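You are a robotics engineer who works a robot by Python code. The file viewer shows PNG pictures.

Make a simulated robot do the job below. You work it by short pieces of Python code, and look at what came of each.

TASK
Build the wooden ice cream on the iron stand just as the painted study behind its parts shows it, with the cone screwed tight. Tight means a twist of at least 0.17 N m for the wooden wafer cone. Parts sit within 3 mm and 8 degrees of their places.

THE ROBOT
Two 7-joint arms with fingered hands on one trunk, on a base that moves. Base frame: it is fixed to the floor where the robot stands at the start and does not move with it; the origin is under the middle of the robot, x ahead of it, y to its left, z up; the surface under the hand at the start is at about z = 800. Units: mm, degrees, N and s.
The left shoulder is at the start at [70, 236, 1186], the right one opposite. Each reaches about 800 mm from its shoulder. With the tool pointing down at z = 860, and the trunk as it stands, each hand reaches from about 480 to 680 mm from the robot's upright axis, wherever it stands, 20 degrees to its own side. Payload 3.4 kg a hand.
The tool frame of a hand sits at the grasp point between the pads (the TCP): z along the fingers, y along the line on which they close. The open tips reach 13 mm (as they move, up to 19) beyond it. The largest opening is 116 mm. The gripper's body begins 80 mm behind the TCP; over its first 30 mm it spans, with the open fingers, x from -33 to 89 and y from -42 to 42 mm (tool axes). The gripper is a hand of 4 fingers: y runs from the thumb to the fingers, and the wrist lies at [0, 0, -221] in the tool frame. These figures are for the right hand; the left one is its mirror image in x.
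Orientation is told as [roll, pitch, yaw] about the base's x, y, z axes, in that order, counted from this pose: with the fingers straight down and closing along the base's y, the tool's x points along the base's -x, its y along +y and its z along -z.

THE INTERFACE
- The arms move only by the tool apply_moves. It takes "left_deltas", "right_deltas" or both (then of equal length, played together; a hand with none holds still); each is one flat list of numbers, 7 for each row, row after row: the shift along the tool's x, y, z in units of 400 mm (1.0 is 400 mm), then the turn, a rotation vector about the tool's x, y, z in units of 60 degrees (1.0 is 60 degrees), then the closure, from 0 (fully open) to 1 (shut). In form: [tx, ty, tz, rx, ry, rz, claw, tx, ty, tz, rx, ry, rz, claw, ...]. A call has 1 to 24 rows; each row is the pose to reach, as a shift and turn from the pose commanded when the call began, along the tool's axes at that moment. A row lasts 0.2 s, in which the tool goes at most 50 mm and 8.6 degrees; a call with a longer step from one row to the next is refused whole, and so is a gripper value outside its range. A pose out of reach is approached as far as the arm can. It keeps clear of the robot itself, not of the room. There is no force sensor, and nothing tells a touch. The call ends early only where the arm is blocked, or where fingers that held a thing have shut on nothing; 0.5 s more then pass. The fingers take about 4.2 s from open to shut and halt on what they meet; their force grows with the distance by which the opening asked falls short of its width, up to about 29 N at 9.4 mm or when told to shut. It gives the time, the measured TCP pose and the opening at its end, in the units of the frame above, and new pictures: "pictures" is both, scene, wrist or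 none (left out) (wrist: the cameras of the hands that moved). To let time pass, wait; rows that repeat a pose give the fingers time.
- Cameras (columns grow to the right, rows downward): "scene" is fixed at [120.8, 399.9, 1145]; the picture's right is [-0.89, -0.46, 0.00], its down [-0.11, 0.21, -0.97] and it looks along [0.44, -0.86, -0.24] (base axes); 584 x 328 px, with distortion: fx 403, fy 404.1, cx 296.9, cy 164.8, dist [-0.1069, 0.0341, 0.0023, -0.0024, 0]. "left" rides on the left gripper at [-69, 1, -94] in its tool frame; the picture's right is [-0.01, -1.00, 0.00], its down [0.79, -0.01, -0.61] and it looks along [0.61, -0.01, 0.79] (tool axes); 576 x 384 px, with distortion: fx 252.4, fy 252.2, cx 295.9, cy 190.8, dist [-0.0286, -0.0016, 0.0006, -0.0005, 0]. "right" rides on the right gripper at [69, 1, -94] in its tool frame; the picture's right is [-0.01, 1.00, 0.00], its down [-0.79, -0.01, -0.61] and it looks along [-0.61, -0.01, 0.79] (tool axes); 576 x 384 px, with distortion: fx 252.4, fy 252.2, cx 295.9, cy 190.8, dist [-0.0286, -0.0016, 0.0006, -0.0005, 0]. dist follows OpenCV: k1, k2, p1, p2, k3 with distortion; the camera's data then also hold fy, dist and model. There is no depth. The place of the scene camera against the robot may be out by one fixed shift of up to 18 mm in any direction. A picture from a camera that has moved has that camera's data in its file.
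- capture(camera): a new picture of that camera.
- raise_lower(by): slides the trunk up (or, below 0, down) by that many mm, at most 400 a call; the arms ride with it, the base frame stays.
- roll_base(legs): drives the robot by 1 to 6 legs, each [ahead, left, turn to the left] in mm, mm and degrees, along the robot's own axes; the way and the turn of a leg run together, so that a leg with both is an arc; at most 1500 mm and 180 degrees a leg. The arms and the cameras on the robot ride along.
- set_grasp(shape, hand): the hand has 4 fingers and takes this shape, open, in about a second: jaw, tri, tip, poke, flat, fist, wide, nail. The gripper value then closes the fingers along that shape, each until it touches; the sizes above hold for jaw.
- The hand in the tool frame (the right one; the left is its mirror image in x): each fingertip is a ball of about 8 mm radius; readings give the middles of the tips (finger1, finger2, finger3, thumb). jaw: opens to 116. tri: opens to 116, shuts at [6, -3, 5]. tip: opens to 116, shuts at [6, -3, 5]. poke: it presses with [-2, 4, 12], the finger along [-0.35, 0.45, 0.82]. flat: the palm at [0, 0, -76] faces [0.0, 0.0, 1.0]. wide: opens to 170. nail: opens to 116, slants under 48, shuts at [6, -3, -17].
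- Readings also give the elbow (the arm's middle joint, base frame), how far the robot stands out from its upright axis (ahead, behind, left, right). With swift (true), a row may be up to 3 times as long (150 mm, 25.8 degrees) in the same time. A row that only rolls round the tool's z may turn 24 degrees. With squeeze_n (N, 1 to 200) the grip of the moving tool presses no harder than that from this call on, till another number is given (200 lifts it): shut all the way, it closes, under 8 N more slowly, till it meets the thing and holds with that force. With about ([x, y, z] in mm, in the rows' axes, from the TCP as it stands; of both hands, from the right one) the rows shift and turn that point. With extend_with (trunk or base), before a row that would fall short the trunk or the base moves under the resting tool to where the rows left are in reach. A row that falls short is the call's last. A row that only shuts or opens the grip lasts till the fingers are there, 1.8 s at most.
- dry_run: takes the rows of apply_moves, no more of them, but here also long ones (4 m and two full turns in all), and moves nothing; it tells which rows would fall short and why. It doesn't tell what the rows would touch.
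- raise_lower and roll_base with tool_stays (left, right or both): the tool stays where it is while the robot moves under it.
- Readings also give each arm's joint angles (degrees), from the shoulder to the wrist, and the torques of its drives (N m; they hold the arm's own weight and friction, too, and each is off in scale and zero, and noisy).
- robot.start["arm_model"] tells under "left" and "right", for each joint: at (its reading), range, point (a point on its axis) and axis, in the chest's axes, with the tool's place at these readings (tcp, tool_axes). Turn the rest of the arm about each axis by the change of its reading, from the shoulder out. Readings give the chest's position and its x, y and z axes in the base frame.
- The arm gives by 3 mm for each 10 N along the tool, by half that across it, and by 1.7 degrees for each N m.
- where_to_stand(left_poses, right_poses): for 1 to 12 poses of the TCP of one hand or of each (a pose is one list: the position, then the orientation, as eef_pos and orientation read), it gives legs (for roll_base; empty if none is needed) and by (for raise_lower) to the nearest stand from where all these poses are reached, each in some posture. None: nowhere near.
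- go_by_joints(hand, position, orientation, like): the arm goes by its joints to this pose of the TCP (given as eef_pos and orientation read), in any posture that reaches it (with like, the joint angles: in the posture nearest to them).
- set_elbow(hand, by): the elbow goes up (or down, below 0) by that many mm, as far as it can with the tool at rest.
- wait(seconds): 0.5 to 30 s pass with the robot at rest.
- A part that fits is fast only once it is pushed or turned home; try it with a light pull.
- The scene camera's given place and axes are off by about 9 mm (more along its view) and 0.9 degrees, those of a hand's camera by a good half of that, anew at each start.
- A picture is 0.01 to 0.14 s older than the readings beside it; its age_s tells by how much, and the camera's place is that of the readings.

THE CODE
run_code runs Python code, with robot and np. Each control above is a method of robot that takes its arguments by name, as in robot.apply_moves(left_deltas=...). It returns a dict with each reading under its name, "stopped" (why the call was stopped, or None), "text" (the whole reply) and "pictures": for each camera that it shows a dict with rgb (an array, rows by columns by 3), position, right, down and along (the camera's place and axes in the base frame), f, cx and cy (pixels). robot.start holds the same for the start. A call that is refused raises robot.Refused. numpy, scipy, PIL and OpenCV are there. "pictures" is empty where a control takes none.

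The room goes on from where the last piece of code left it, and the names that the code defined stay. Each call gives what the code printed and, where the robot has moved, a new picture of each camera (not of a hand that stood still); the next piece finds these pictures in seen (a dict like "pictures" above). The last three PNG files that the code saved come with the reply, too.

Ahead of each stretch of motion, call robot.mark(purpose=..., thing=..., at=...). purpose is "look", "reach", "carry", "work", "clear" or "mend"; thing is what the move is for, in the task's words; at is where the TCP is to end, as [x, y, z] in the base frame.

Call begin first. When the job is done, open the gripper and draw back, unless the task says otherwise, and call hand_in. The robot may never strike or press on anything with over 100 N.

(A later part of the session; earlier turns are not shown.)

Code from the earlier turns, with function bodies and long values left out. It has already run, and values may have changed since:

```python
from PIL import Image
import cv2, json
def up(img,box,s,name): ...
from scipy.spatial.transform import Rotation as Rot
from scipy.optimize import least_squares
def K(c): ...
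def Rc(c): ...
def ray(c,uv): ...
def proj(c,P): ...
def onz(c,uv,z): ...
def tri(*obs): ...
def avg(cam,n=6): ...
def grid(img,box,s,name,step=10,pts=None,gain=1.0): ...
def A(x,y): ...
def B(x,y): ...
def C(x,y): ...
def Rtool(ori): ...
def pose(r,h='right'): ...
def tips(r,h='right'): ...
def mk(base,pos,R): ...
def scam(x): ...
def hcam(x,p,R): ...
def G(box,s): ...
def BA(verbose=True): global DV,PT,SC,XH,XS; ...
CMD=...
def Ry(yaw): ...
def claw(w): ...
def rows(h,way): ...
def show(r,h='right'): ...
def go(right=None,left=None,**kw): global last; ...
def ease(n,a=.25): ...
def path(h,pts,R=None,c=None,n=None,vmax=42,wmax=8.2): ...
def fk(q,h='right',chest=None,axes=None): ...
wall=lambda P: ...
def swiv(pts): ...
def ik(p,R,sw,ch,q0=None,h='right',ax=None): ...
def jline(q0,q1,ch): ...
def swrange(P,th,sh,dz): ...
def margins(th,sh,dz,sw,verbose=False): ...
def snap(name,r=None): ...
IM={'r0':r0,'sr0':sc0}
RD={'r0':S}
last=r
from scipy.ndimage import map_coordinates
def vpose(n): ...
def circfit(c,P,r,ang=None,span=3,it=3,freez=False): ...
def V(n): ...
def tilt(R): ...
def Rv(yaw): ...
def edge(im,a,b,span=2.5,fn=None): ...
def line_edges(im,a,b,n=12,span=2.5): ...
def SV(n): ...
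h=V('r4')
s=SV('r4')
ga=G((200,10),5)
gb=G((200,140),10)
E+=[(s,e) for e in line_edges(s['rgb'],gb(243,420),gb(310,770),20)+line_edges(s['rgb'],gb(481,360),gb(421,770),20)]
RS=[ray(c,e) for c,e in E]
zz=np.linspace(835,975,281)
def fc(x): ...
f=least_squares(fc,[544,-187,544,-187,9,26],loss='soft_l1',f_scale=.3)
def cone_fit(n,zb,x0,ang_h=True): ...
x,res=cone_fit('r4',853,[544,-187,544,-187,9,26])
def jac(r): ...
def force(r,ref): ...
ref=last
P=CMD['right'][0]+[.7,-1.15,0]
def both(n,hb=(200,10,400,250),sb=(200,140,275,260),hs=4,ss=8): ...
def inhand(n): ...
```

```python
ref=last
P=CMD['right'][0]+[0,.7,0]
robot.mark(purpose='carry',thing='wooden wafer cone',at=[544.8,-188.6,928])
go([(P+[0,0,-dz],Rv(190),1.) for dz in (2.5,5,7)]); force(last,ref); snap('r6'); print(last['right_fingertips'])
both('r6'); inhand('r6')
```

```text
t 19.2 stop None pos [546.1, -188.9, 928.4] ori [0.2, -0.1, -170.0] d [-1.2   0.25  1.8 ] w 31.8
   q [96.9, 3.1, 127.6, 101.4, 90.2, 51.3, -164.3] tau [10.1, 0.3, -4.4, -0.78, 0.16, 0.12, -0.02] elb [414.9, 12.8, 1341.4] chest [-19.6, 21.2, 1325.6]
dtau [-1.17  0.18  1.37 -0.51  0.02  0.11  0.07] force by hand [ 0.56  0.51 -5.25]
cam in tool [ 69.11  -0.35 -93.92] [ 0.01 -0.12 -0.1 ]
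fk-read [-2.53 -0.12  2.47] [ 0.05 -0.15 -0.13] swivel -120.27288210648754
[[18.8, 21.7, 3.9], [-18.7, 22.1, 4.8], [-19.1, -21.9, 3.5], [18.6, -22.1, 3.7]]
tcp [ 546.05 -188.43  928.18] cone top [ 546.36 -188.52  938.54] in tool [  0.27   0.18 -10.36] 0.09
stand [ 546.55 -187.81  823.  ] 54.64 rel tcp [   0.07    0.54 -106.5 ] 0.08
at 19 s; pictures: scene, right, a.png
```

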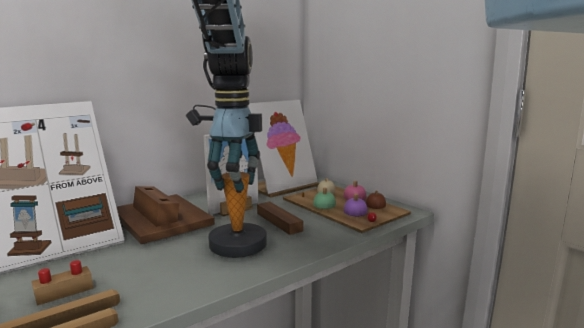

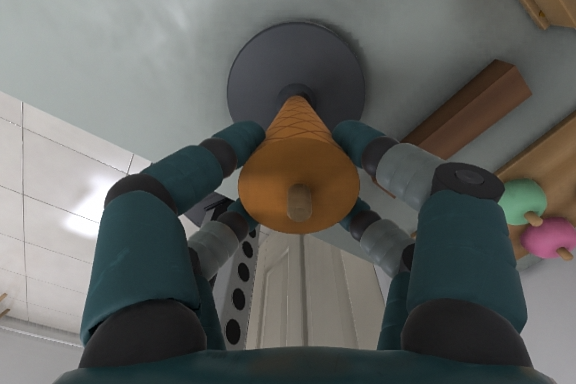

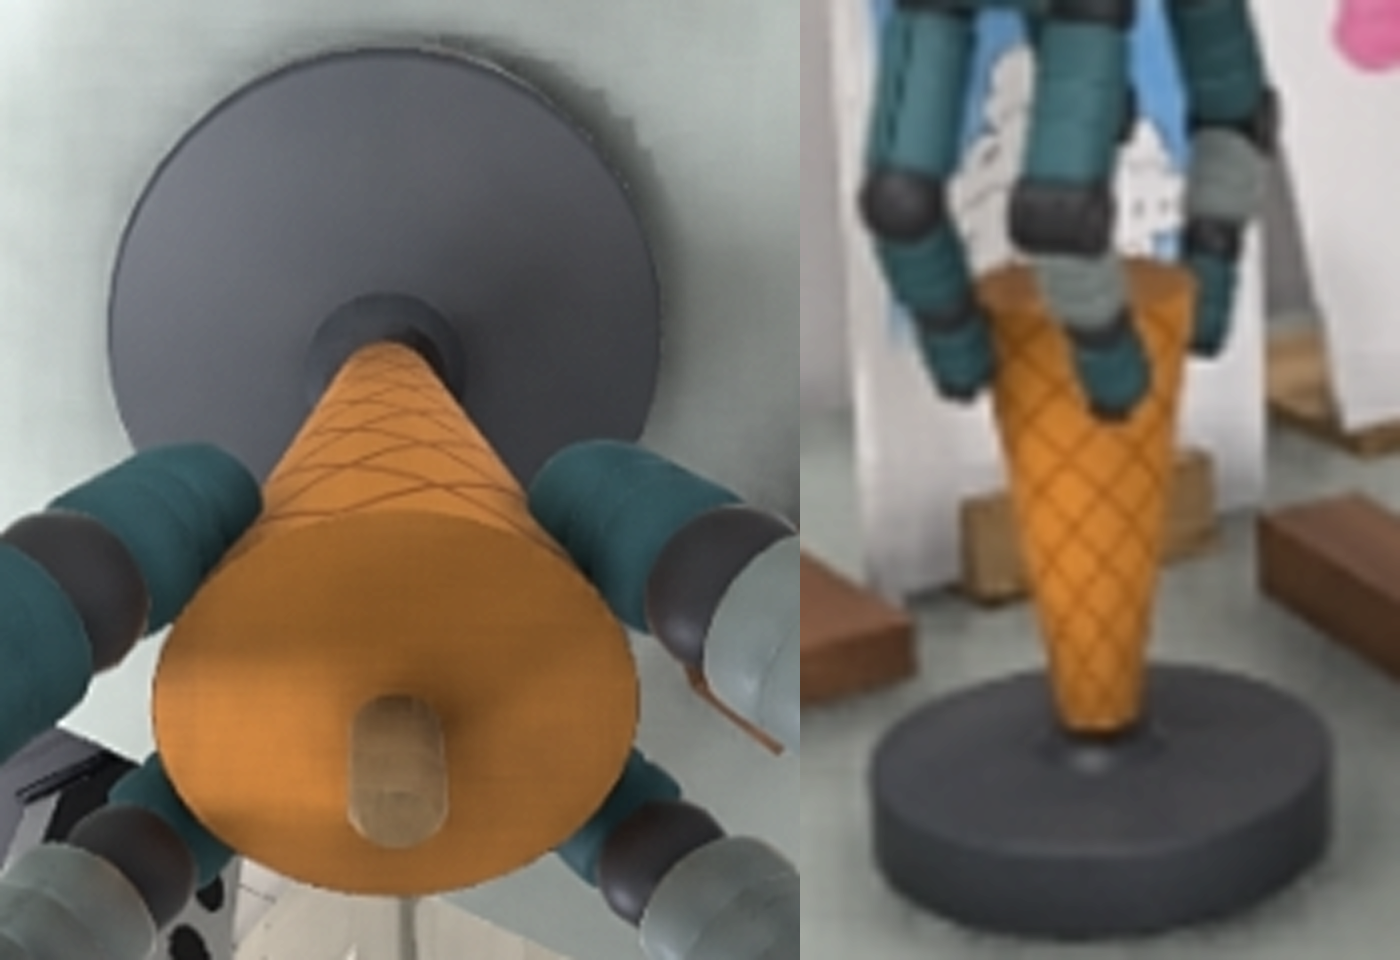

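```python
free=ref
YAW=190
def screw(deg,dz,**kw):
    global YAW
    n=int(np.ceil(abs(deg)/8.4)); P=CMD['right'][0].copy()
    go([(P+[0,0,-dz*k/n],Rv(YAW-deg*k/n),1.) for k in range(1,n+1)],**kw); YAW-=deg; force(last,free)
robot.mark(purpose='work',thing='wooden wafer cone',at=[544.8,-188.4,927])
screw(150,1.0,squeeze_n=8); snap('r7'); print(last['right_fingertips'])
both('r7'); inhand('r7')
```

```text
t 23.5 stop None pos [546.0, -188.8, 928.0] ori [0.0, 0.3, 40.0] d [-1.3   0.35  2.4 ] w 31.7
   q [96.6, 3.0, 127.5, 101.1, 90.2, 51.6, -14.2] tau [9.61, -0.29, -4.46, -0.56, 0.13, -0.02, -0.03] elb [415.2, 12.7, 1341.1] chest [-19.8, 21.4, 1325.9]
dtau [-1.66 -0.41  1.31 -0.29 -0.01 -0.03  0.06] force by hand [ 0.51  0.07 -5.82]
cam in tool [ 68.9    2.18 -94.44] [-0.07 -0.08 -0.1 ]
fk-read [-2.14  0.75  2.61] [ 0.09 -0.19  0.1 ] swivel -119.99757372573771
[[18.8, 21.7, 3.9], [-18.7, 22.1, 4.8], [-17.9, -22.5, 4.3], [17.4, -23.1, 4.7]]
tcp [ 545.52 -188.13  928.03] cone top [ 545.22 -188.26  938.42] in tool [  0.36   0.1  -10.39] 0.09
stand [ 545.37 -188.54  823.  ] 54.8 rel tcp [   0.04   -0.25 -105.76] 0.08
at 24 s; pictures: scene, right, a.png
```

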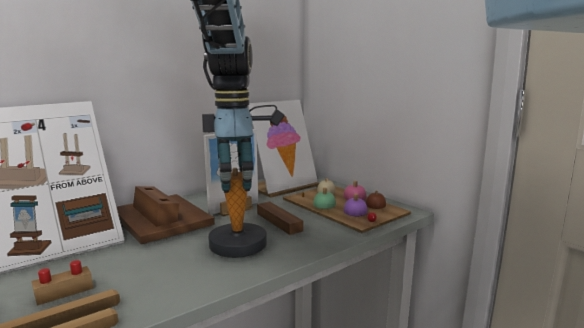

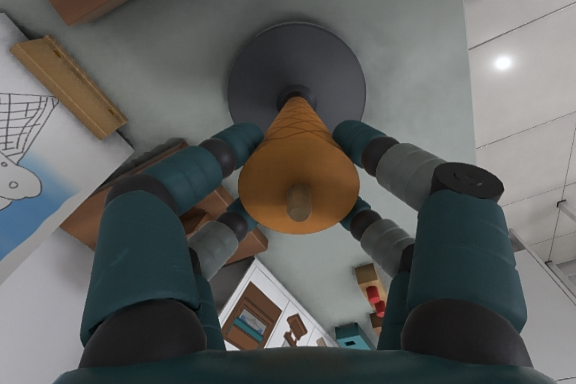

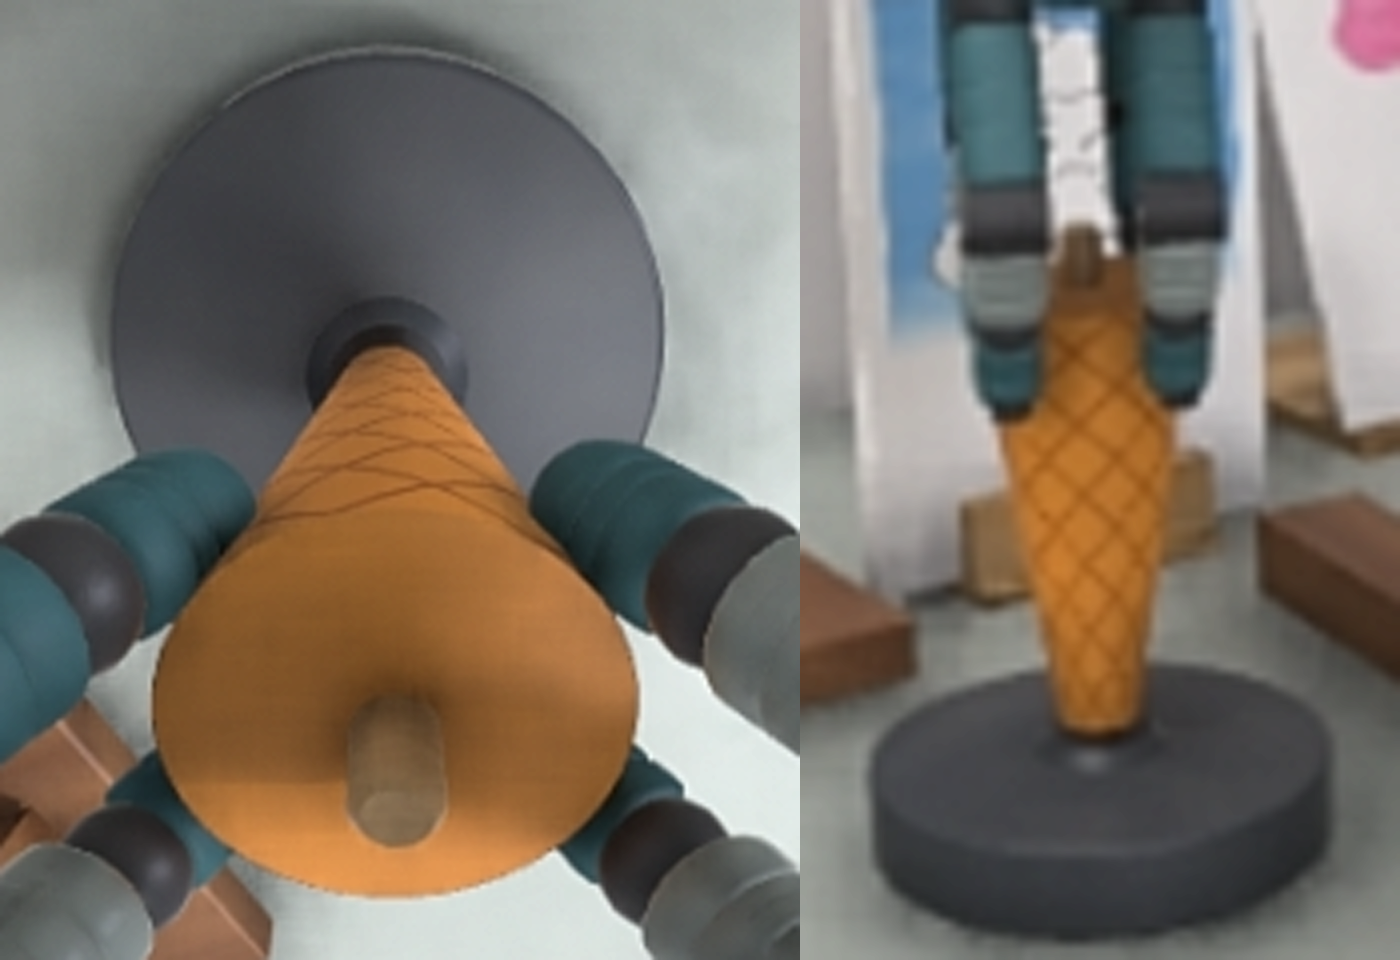

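```python
robot.mark(purpose='work',thing='wooden wafer cone',at=[545,-188.4,927])
screw(176,0.7); snap('r8'); print(last['right_fingertips'])
both('r8'); inhand('r8')
```

```text
t 28.5 stop None pos [545.5, -187.7, 927.9] ori [0.0, 0.0, -135.9] d [-1.8   1.45  3.  ] w 33.0
   q [96.5, 3.2, 127.6, 101.1, 90.7, 51.5, 161.3] tau [9.83, -0.57, -4.13, -0.9, 0.21, 0.09, -0.01] elb [415.0, 15.2, 1337.7] chest [-19.8, 21.3, 1326.1]
dtau [-1.44 -0.69  1.64 -0.63  0.07  0.08  0.08] force by hand [ 0.89  0.85 -6.27]
cam in tool [ 68.62   1.33 -94.8 ] [-0.09 -0.05  0.01]
fk-read [-1.35 -1.07  1.89] [ 0.02 -0.21 -0.01] swivel -120.01723792390122
[[18.8, 21.7, 3.9], [-18.7, 22.1, 4.8], [-17.9, -22.5, 4.3], [18.6, -23.0, 3.5]]
tcp [ 545.63 -188.1   928.1 ] cone top [ 545.62 -187.86  938.95] in tool [  0.16  -0.16 -10.85] 0.09
stand [ 545.41 -187.67  823.  ] 55.05 rel tcp [  -0.17    0.46 -104.91] 0.08
at 28 s; pictures: scene, right, a.png
```

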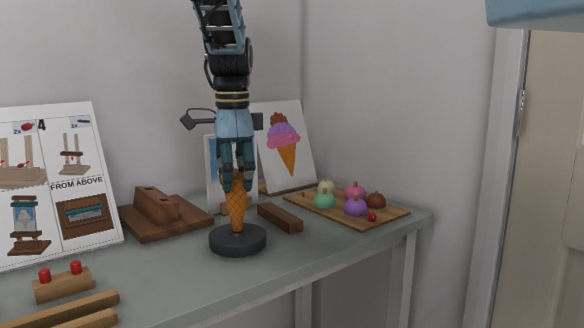

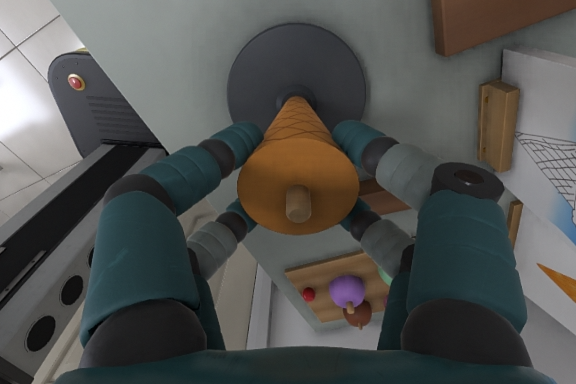

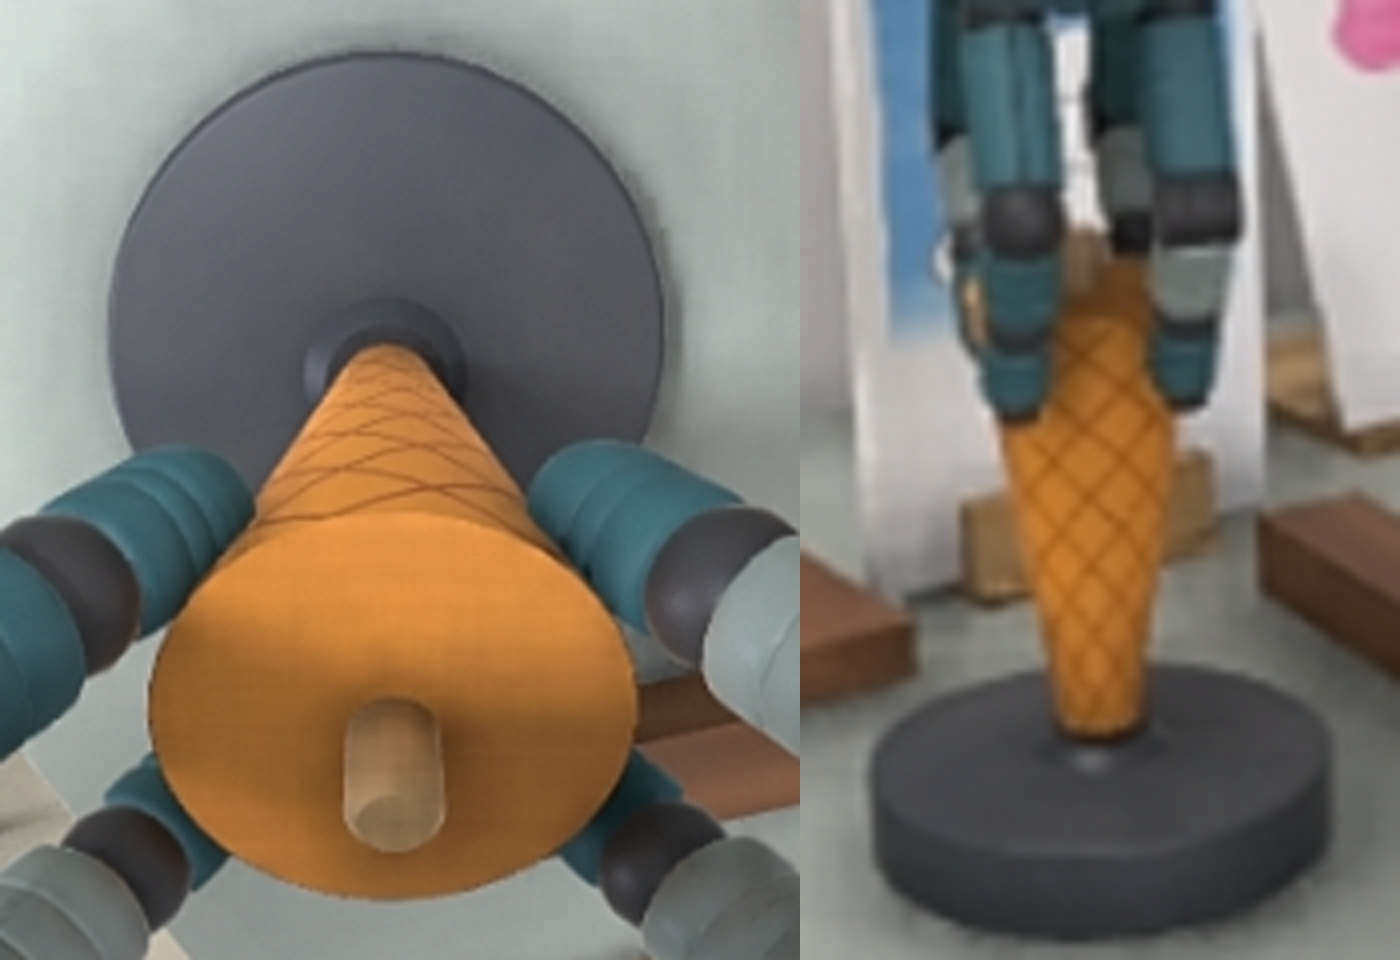

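```python
def rows(h,way):
    p0,Q=CMD[h]; out=[]; prev=np.zeros(3)
    for p,R,c in way:
        rv=Rot.from_matrix(Q.T@R).as_rotvec(degrees=True); a=np.linalg.norm(rv)
        if a>1e-6:
            alt=rv*(a-360)/a
            if np.linalg.norm(alt-prev)<np.linalg.norm(rv-prev): rv=alt
        prev=rv
        out+=list(Q.T@(np.array(p)-p0)/400)+list(rv/60)+[c]
    return [float(round(v,7)) for v in out]
def regrip(to,up=1.5,**kw):
    global YAW
    P=CMD['right'][0]+[0,0,up]; n=int(np.ceil(abs(to-YAW)/23.5)); c=claw(52)
    w=[(P,Rv(YAW),1.),(P,Rv(YAW),c)]+[(P,Rv(YAW+(to-YAW)*k/n),c) for k in range(1,n+1)]+[(P,Rv(to),1.)]
    go(w,**kw); YAW=to
robot.mark(purpose='work',thing='wooden wafer cone',at=[545,-188.2,927])
regrip(190); free=last; snap('r9'); print(last['right_fingertips']); inhand('r9'); both('r9')
```

```text
t 35.2 stop None pos [544.5, -187.9, 926.8] ori [0.3, -0.1, -170.1] d [-2.8   1.25  0.4 ] w 29.8
   q [96.9, 3.1, 128.0, 101.6, 90.5, 50.8, -164.6] tau [12.7, 0.39, -7.84, -0.93, 0.13, -0.26, -0.04] elb [414.9, 13.8, 1342.1] chest [-19.6, 20.6, 1325.0]
cam in tool [ 70.48   1.15 -93.92] [-0.12 -0.1  -0.16]
fk-read [-2.62 -1.16  0.96] [ 0.07 -0.16 -0.02] swivel -120.53198807201005
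[[19.0, 22.0, 4.8], [-18.7, 22.1, 4.8], [-19.4, -21.9, 4.7], [19.1, -22.6, 4.6]]
tcp [ 545.27 -188.12  926.57] cone top [ 545.84 -187.93  938.51] in tool [  0.57  -0.01 -11.94] 0.12
stand [ 545.63 -187.35  823.  ] 54.78 rel tcp [   0.1     0.72 -104.37] 0.12
at 35 s; pictures: scene, right, a.png
```

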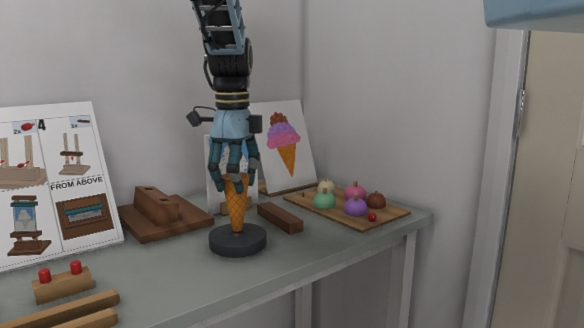

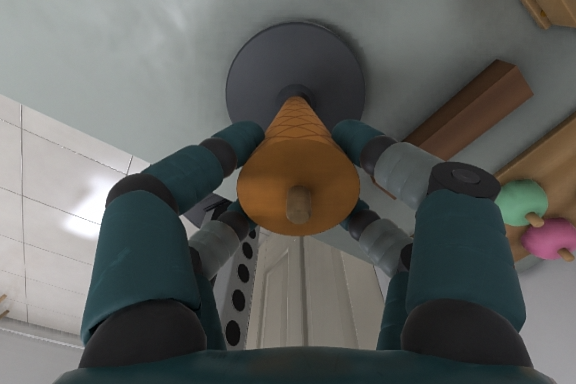

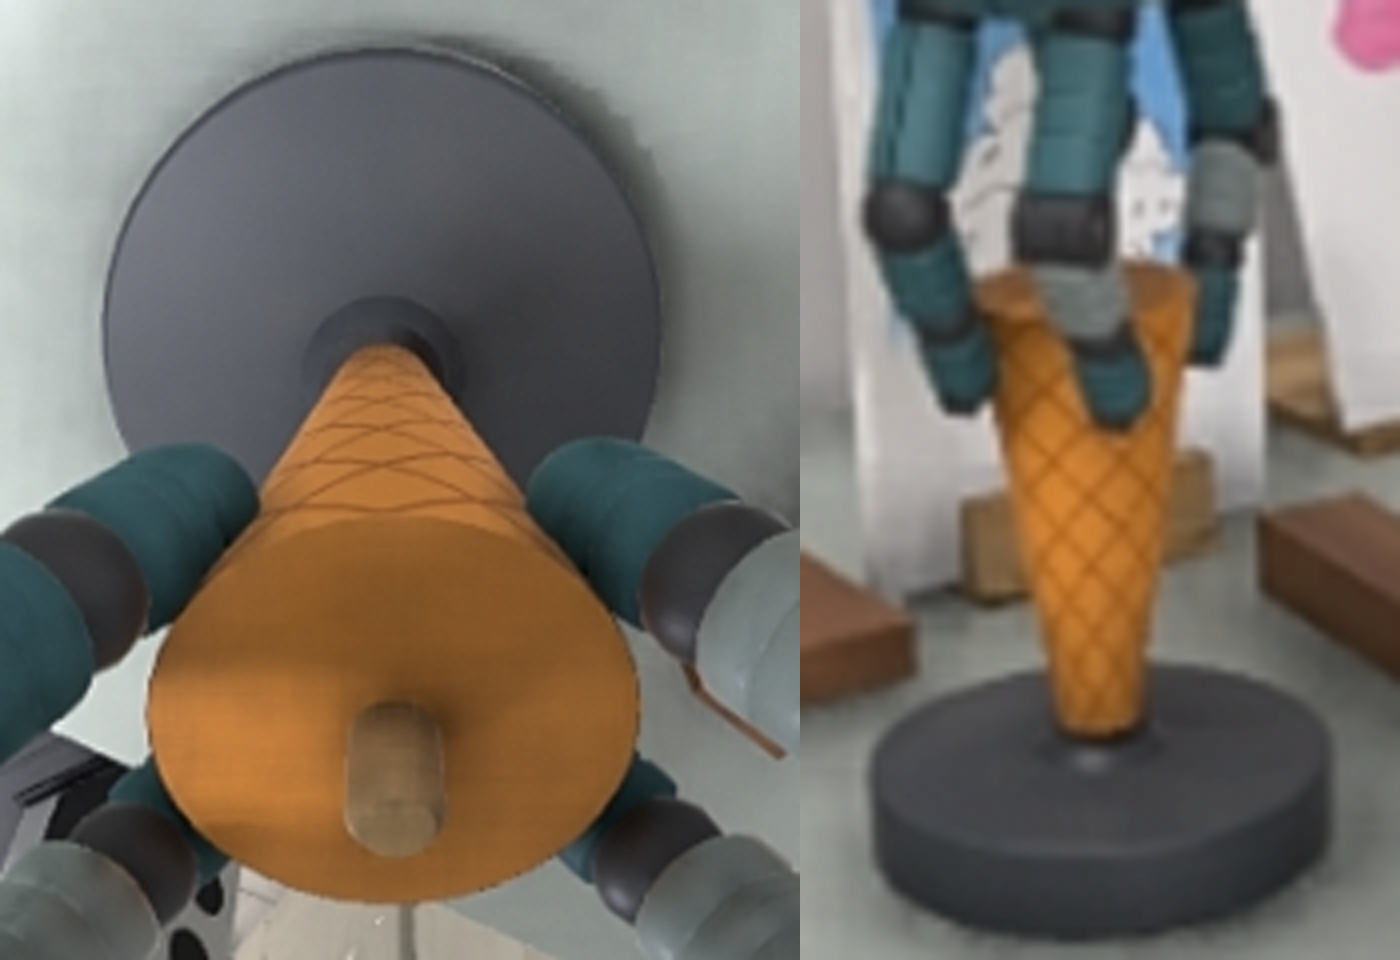

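```python
def standtex(n,cen=None):
    h=V(n); P,r,e=circfit(h,[545.2,-187.8,823],55,ang=RD[n]['right_orientation'][2]+180+np.arange(-95,95,4))
    g=np.arange(-60,60,.25); X,Y=np.meshgrid(g,-g); u=proj(h,np.c_[X.ravel()+P[0],Y.ravel()+P[1],np.full(X.size,823)]).reshape(*X.shape,2).astype(np.float32)
    t=cv2.remap(h['rgb'].astype(np.float32).mean(2),u[...,0],u[...,1],cv2.INTER_CUBIC)
    d=cv2.GaussianBlur(t,(0,0),3)-cv2.GaussianBlur(t,(0,0),14)
    return np.clip(128+d*50,0,255).astype(np.uint8)
Image.fromarray(np.vstack([np.hstack([standtex('r6'),standtex('r9')]),np.hstack([standtex('r5'),standtex('r8')])])).save('b.png')
def strip(ns,box,s,name):
    Image.fromarray(np.clip(np.hstack([cv2.resize(IM[n]['rgb'][box[1]:box[3],box[0]:box[2]],None,fx=s,fy=s,interpolation=cv2.INTER_CUBIC) for n in ns])*1.7,0,255).astype(np.uint8)).save(name)
strip(['sr4','sr5','sr6','sr7','sr8','sr9'],(226,215,248,242),11,'a.png')
def botv(n):
    a=IM['s'+n]['rgb'].astype(float); o=(a[...,0]-a[...,2])[:,234:240].mean(1); top=o[218:226].mean(); return 225.5+((o[226:236]-o[237])/(top-o[237])).sum()
for n in ('r6','r7','r8','r9'): print(n,botv(n))
print(proj(SC,[[545-5.2,-188+7.2,z] for z in (827,828,829,830,831,832,833)]))
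```

```text
r6 230.06661991584852
r7 230.3202193609919
r8 230.34865629420085
r9 230.295846117536
[[236.67 233.64]
 [236.65 233.14]
 [236.63 232.65]
 [236.61 232.15]
 [236.59 231.66]
 [236.57 231.16]
 [236.55 230.66]]
at 35 s; pictures: b.png, a.png
```

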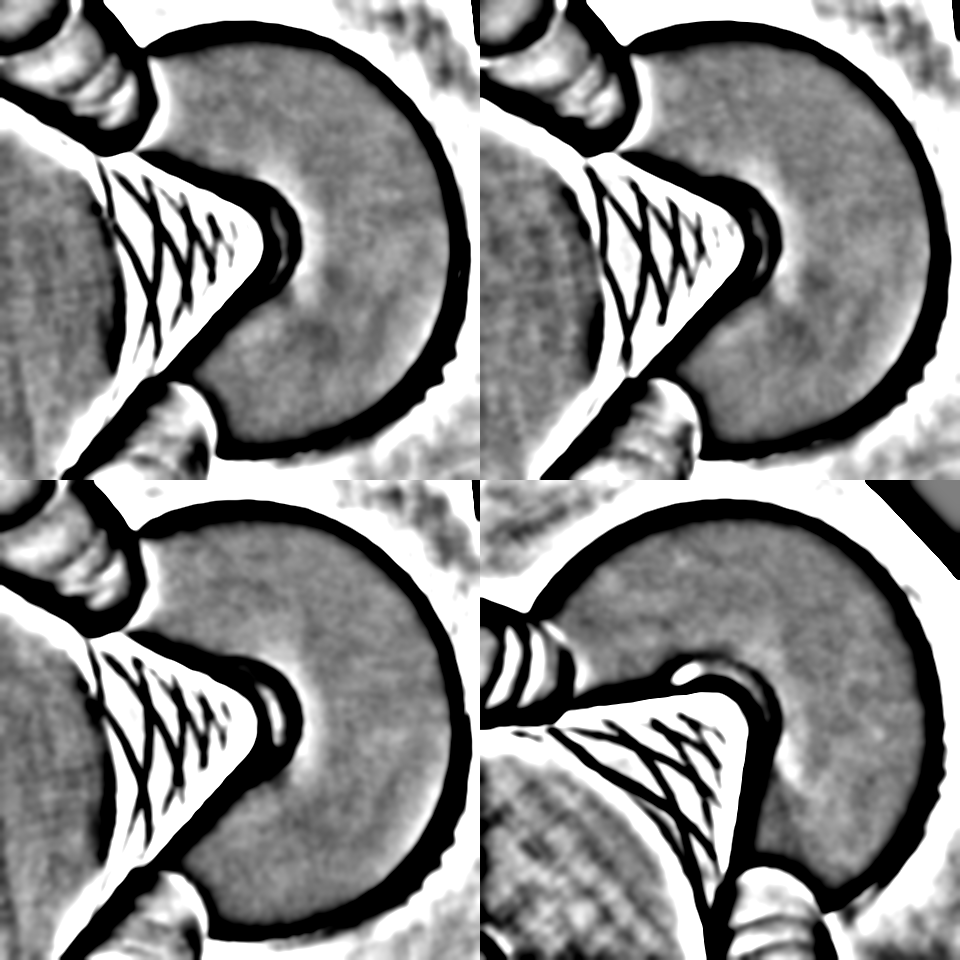

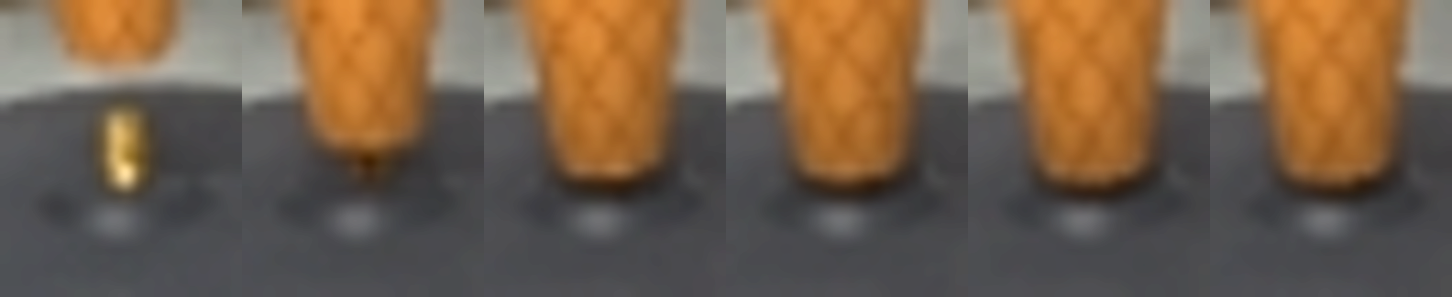

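```python
free=RD['r5']
def screw(deg,dz,pre=0,**kw):
    global YAW
    n=int(np.ceil(abs(deg)/8.4)); P=CMD['right'][0].copy()
    go([(P+[0,0,-dz*k/n-pre*min(1,k/2)],Rv(YAW-deg*k/n),1.) for k in range(1,n+1)],**kw); YAW-=deg; force(last,free)
robot.mark(purpose='work',thing='wooden wafer cone',at=[545,-188.2,926])
screw(160,0.5,pre=2.3); snap('r10'); print(last['right_fingertips'],botv('r10'))
both('r10'); inhand('r10')
```

```text
t 39.7 stop None pos [544.5, -188.3, 925.3] ori [0.0, 0.2, 29.9] d [-2.8   0.85  1.7 ] w 29.5
   q [96.5, 3.4, 128.0, 101.0, 90.4, 51.2, -4.2] tau [9.85, 0.97, -6.83, 0.46, -0.26, -0.59, 0.0] elb [414.2, 11.8, 1340.5] chest [-19.5, 23.2, 1325.9]
dtau [-1.42  0.85 -1.06  0.73 -0.4  -0.6   0.09] force by hand [-0.47 -3.32 -0.64]
cam in tool [ 68.11   2.29 -94.86] [-0.01  0.05 -0.  ]
fk-read [-1.88  1.61  1.91] [ 0.09 -0.06 -0.19] swivel -120.32150991646084
[[18.6, 22.0, 3.7], [-18.7, 22.1, 4.8], [-18.1, -21.6, 4.0], [19.1, -22.6, 4.6]] 230.51412497007422
tcp [ 544.44 -187.38  925.5 ] cone top [ 544.05 -187.45  937.63] in tool [  0.42   0.13 -12.13] 0.11
stand [ 544.26 -187.69  823.  ] 54.86 rel tcp [  -0.03   -0.22 -103.01] 0.05
at 40 s; pictures: scene, right, a.png
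```

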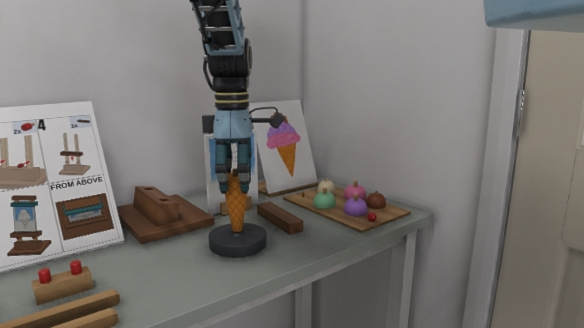

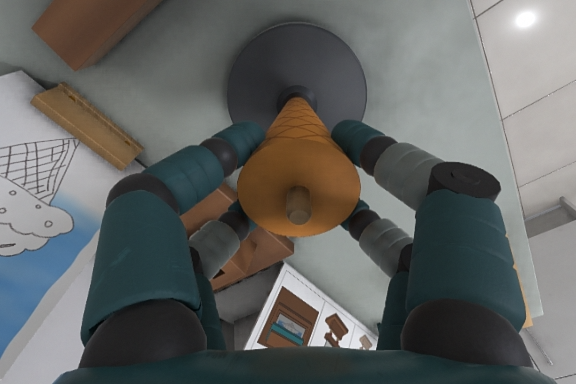

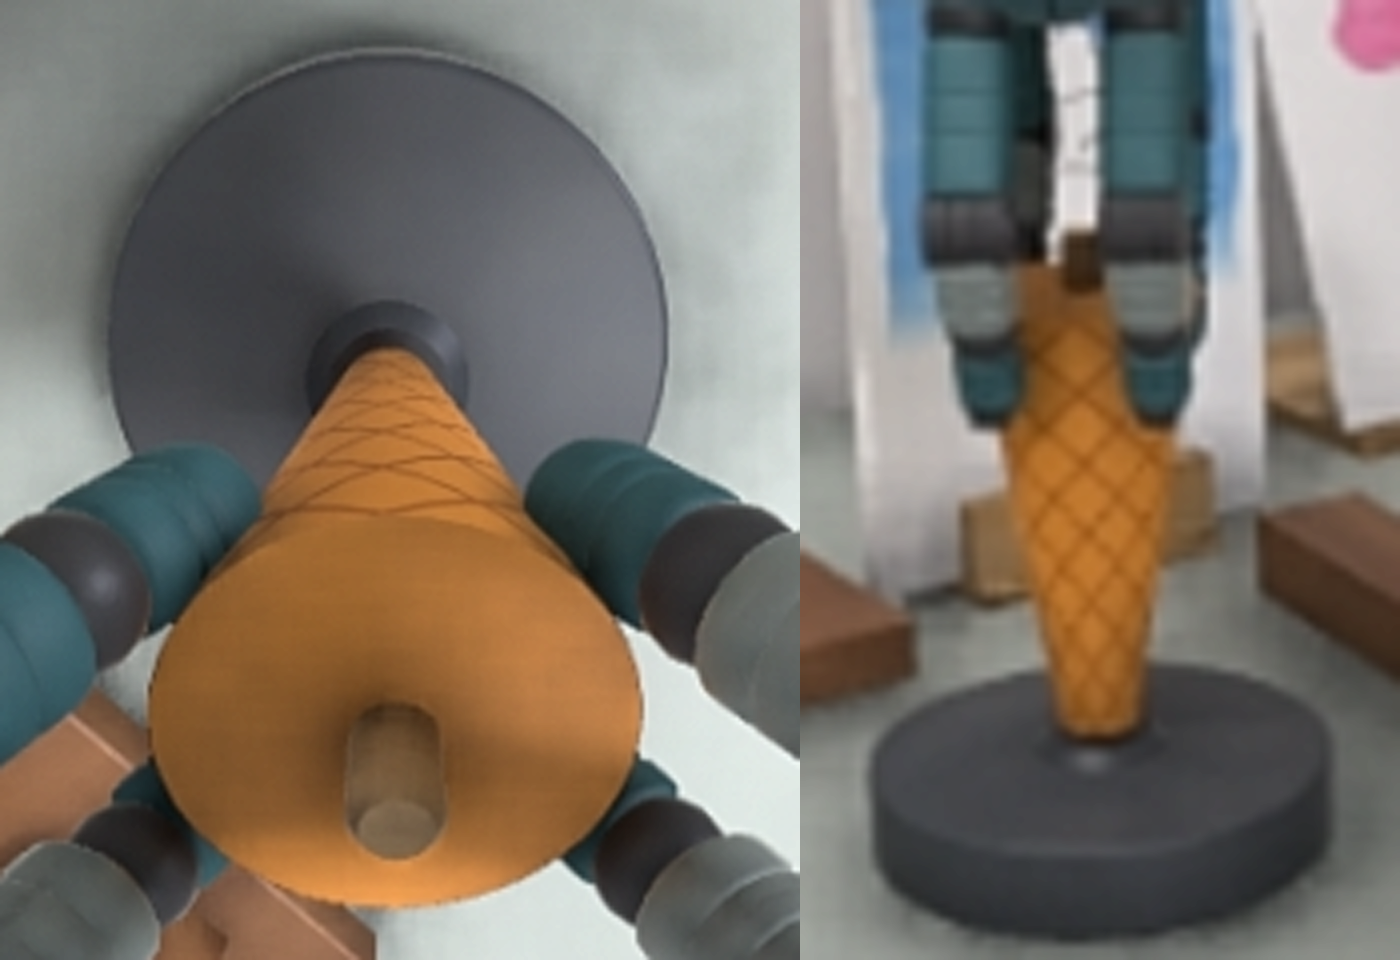

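```python
robot.mark(purpose='work',thing='wooden wafer cone',at=[545,-188.2,925])
screw(168,0.9); snap('r11'); print(last['right_fingertips'],botv('r11'))
both('r11'); inhand('r11')
```

```text
t 44.3 stop None pos [545.5, -188.2, 925.3] ori [-0.1, -0.3, -138.3] d [-1.8   0.95  2.6 ] w 29.5
   q [96.4, 3.7, 128.2, 100.6, 90.2, 51.0, 163.9] tau [10.17, 0.0, -5.04, 0.09, 0.05, -0.08, -0.02] elb [414.3, 11.3, 1341.2] chest [-20.5, 20.4, 1326.6]
dtau [-1.1  -0.12  0.73  0.36 -0.09 -0.09  0.07] force by hand [-0.39 -0.44 -3.19]
cam in tool [ 69.82  -0.61 -93.67] [ 0.09 -0.01 -0.08]
fk-read [-3.06 -1.55  1.42] [ 0.13 -0.17  0.06] swivel -120.54259668020734
[[18.6, 22.0, 3.7], [-18.7, 22.1, 4.8], [-18.1, -21.6, 4.0], [19.1, -22.6, 4.6]] 230.61519198664442
tcp [ 545.39 -187.44  924.92] cone top [ 545.56 -187.22  937.19] in tool [  0.21  -0.09 -12.28] 0.08
stand [ 545.57 -186.77  823.  ] 54.93 rel tcp [   0.12    0.62 -102.17] 0.06
at 44 s; pictures: scene, right, a.png
```

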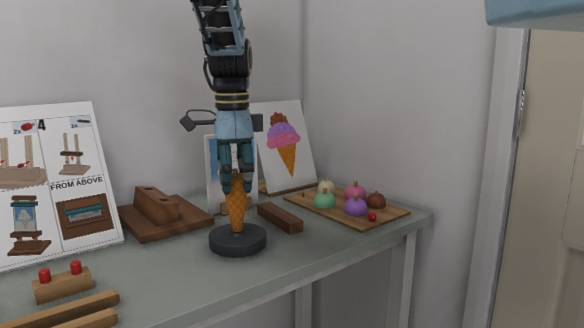

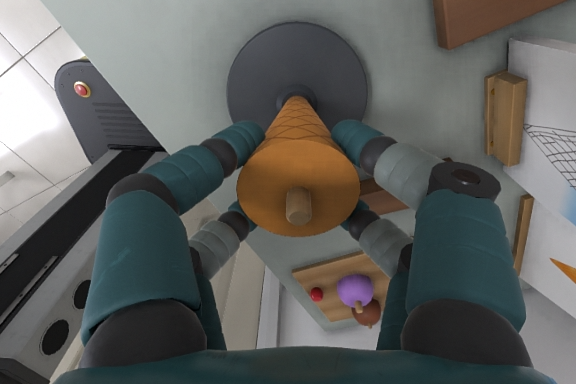

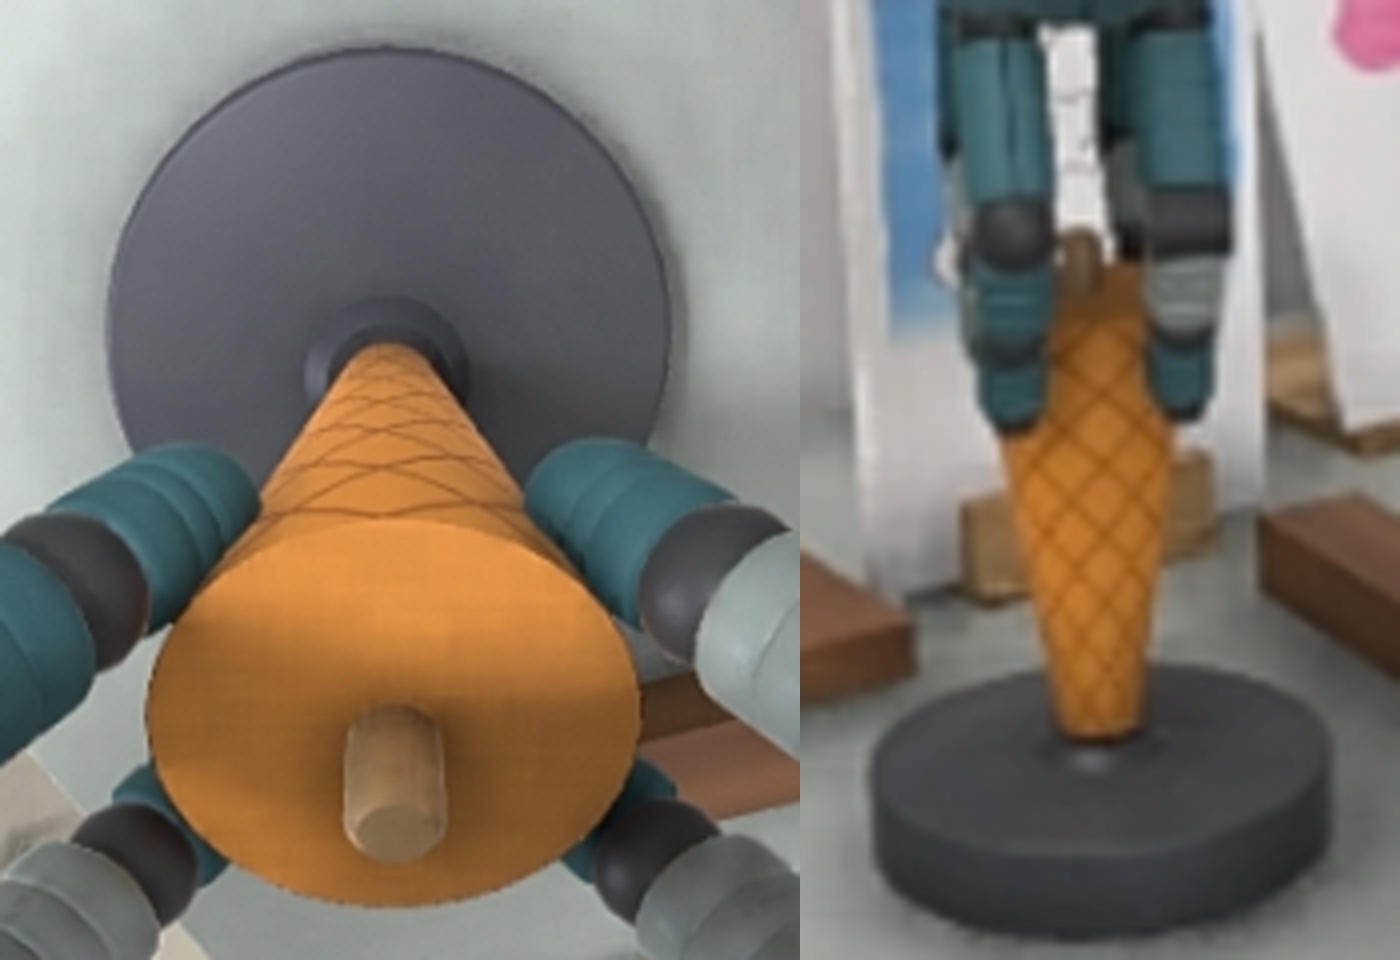

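```python
robot.mark(purpose='work',thing='wooden wafer cone',at=[545,-188,924])
regrip(190,up=2.0)
screw(110,0.4,pre=2.5); snap('r12'); print(last['right_fingertips'],botv('r12'))
both('r12'); inhand('r12')
```

```text
t 50.0 stop None pos [544.6, -188.5, 925.4] ori [0.3, -0.3, -170.0] d [-2.7   0.65  0.7 ] w 32.0
   q [97.7, 4.1, 129.0, 101.2, 89.2, 49.6, -164.3] tau [11.26, 0.1, -6.0, -0.47, 0.15, -0.09, -0.1] elb [415.7, 7.5, 1347.0] chest [-20.6, 22.4, 1326.1]
t 53.4 stop None pos [544.8, -188.9, 925.0] ori [0.2, 0.1, 80.2] d [-2.5   0.25  3.2 ] w 31.0
   q [96.4, 3.8, 128.3, 100.5, 90.0, 51.0, -54.5] tau [10.04, 1.0, -6.19, -0.26, 0.06, -0.54, 0.0] elb [414.5, 11.0, 1339.5] chest [-21.8, 21.6, 1324.8]
dtau [-1.23  0.88 -0.42  0.01 -0.08 -0.55  0.09] force by hand [ 1.03 -2.48 -3.08]
cam in tool [ 67.33   0.81 -95.18] [-0.26 -0.14 -0.09]
fk-read [-3.93  0.52 -0.37] [0.11 0.04 0.09] swivel -120.64472914519769
[[18.6, 22.0, 3.7], [-19.3, 22.3, 4.4], [-19.1, -22.4, 3.5], [19.2, -21.5, 4.0]] 230.66682375117813
tcp [ 544.74 -188.01  925.41] cone top [ 544.49 -188.63  938.44] in tool [  0.66   0.21 -13.03] 0.12
stand [ 544.99 -187.76  823.  ] 55.27 rel tcp [   0.2    -0.08 -101.44] 0.08
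at 53 s; pictures: scene, right, a.png
```

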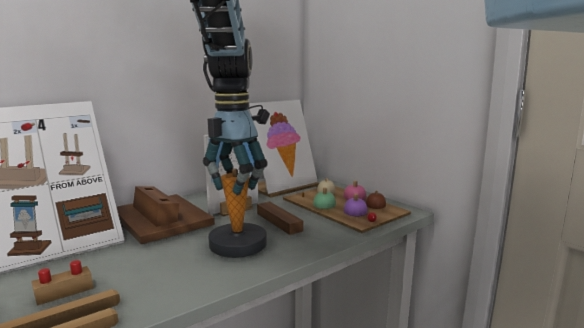

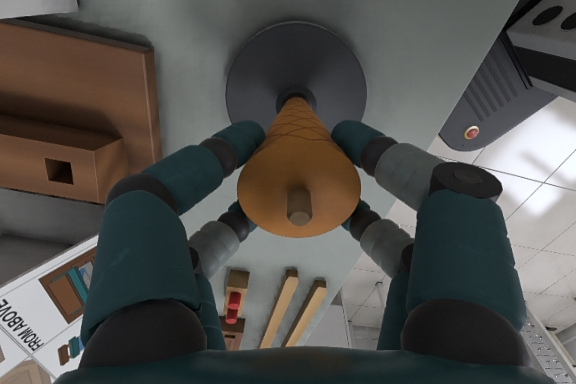

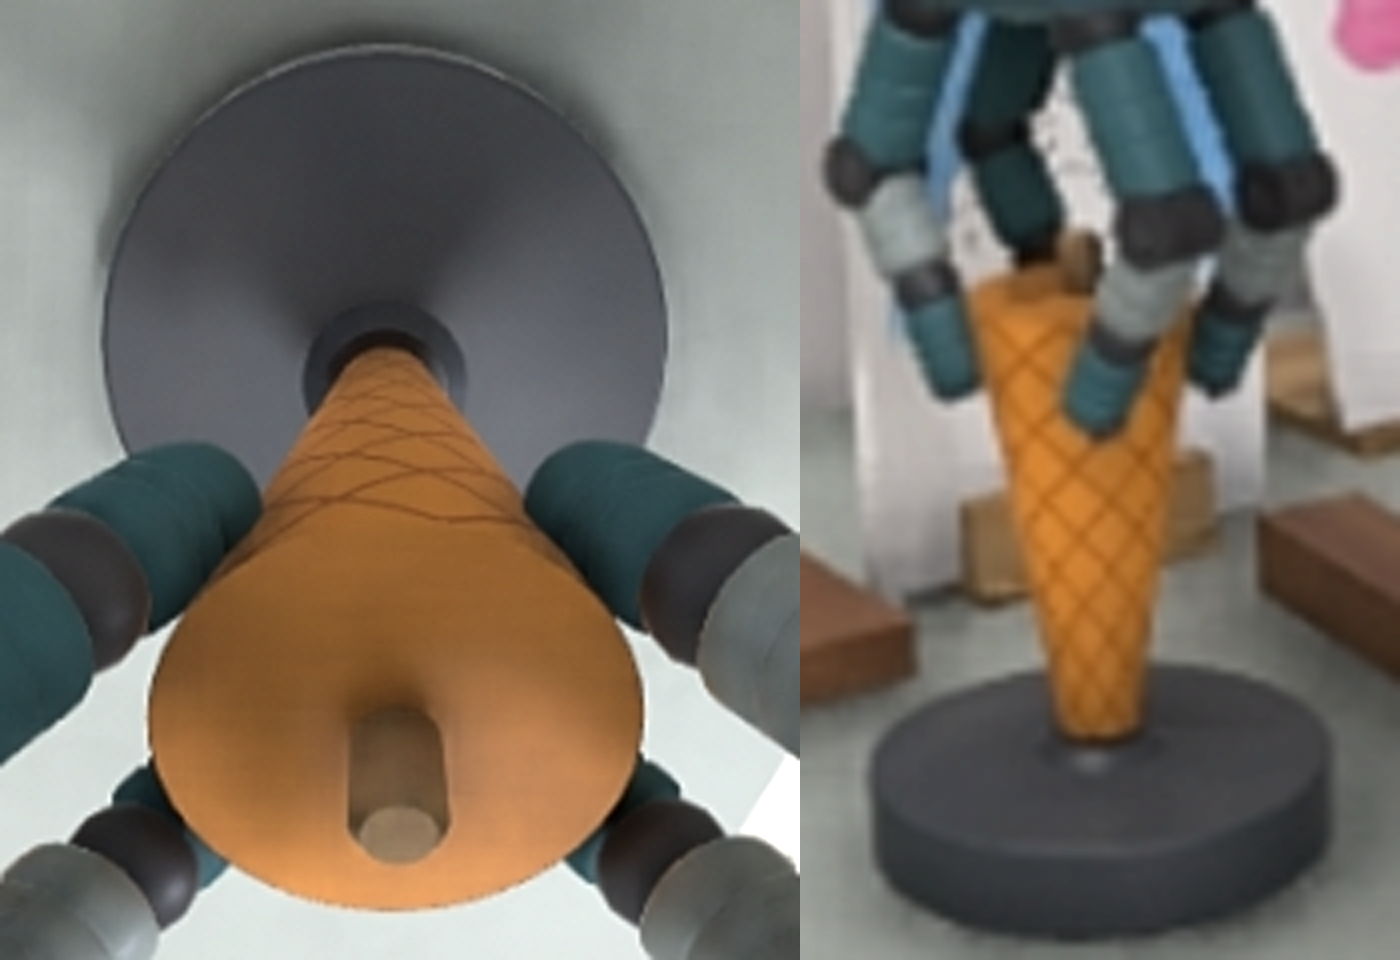

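```python
robot.mark(purpose='work',thing='wooden wafer cone',at=[545,-188,924])
screw(108,0.4); snap('r13'); print(last['right_fingertips'],botv('r13'))
both('r13'); inhand('r13')
```

```text
t 56.5 stop None pos [544.8, -189.0, 924.6] ori [-0.2, -0.1, -28.1] d [-2.5   0.15  3.2 ] w 31.0
   q [96.9, 3.8, 128.7, 101.1, 90.3, 50.1, 53.3] tau [9.24, 0.42, -4.73, 0.76, -0.27, -0.02, 0.0] elb [416.8, 11.5, 1342.7] chest [-19.0, 20.9, 1326.3]
dtau [-2.03  0.3   1.04  1.03 -0.41 -0.03  0.09] force by hand [-1.97 -1.01 -4.05]
cam in tool [ 69.13   1.21 -94.63] [ 0.04 -0.1   0.11]
fk-read [-1.84 -0.3   1.4 ] [ 0.03 -0.15 -0.02] swivel -121.23655684650358
[[18.6, 22.0, 3.7], [-19.3, 22.3, 4.4], [-19.1, -22.4, 3.5], [19.2, -21.5, 4.0]] 230.77928352580722
tcp [ 544.87 -188.77  924.72] cone top [ 544.49 -188.28  937.56] in tool [  0.53   0.2  -12.84] 0.11
stand [ 544.47 -188.72  823.  ] 55.1 rel tcp [  -0.5     0.11 -101.36] 0.08
at 57 s; pictures: scene, right, a.png
```

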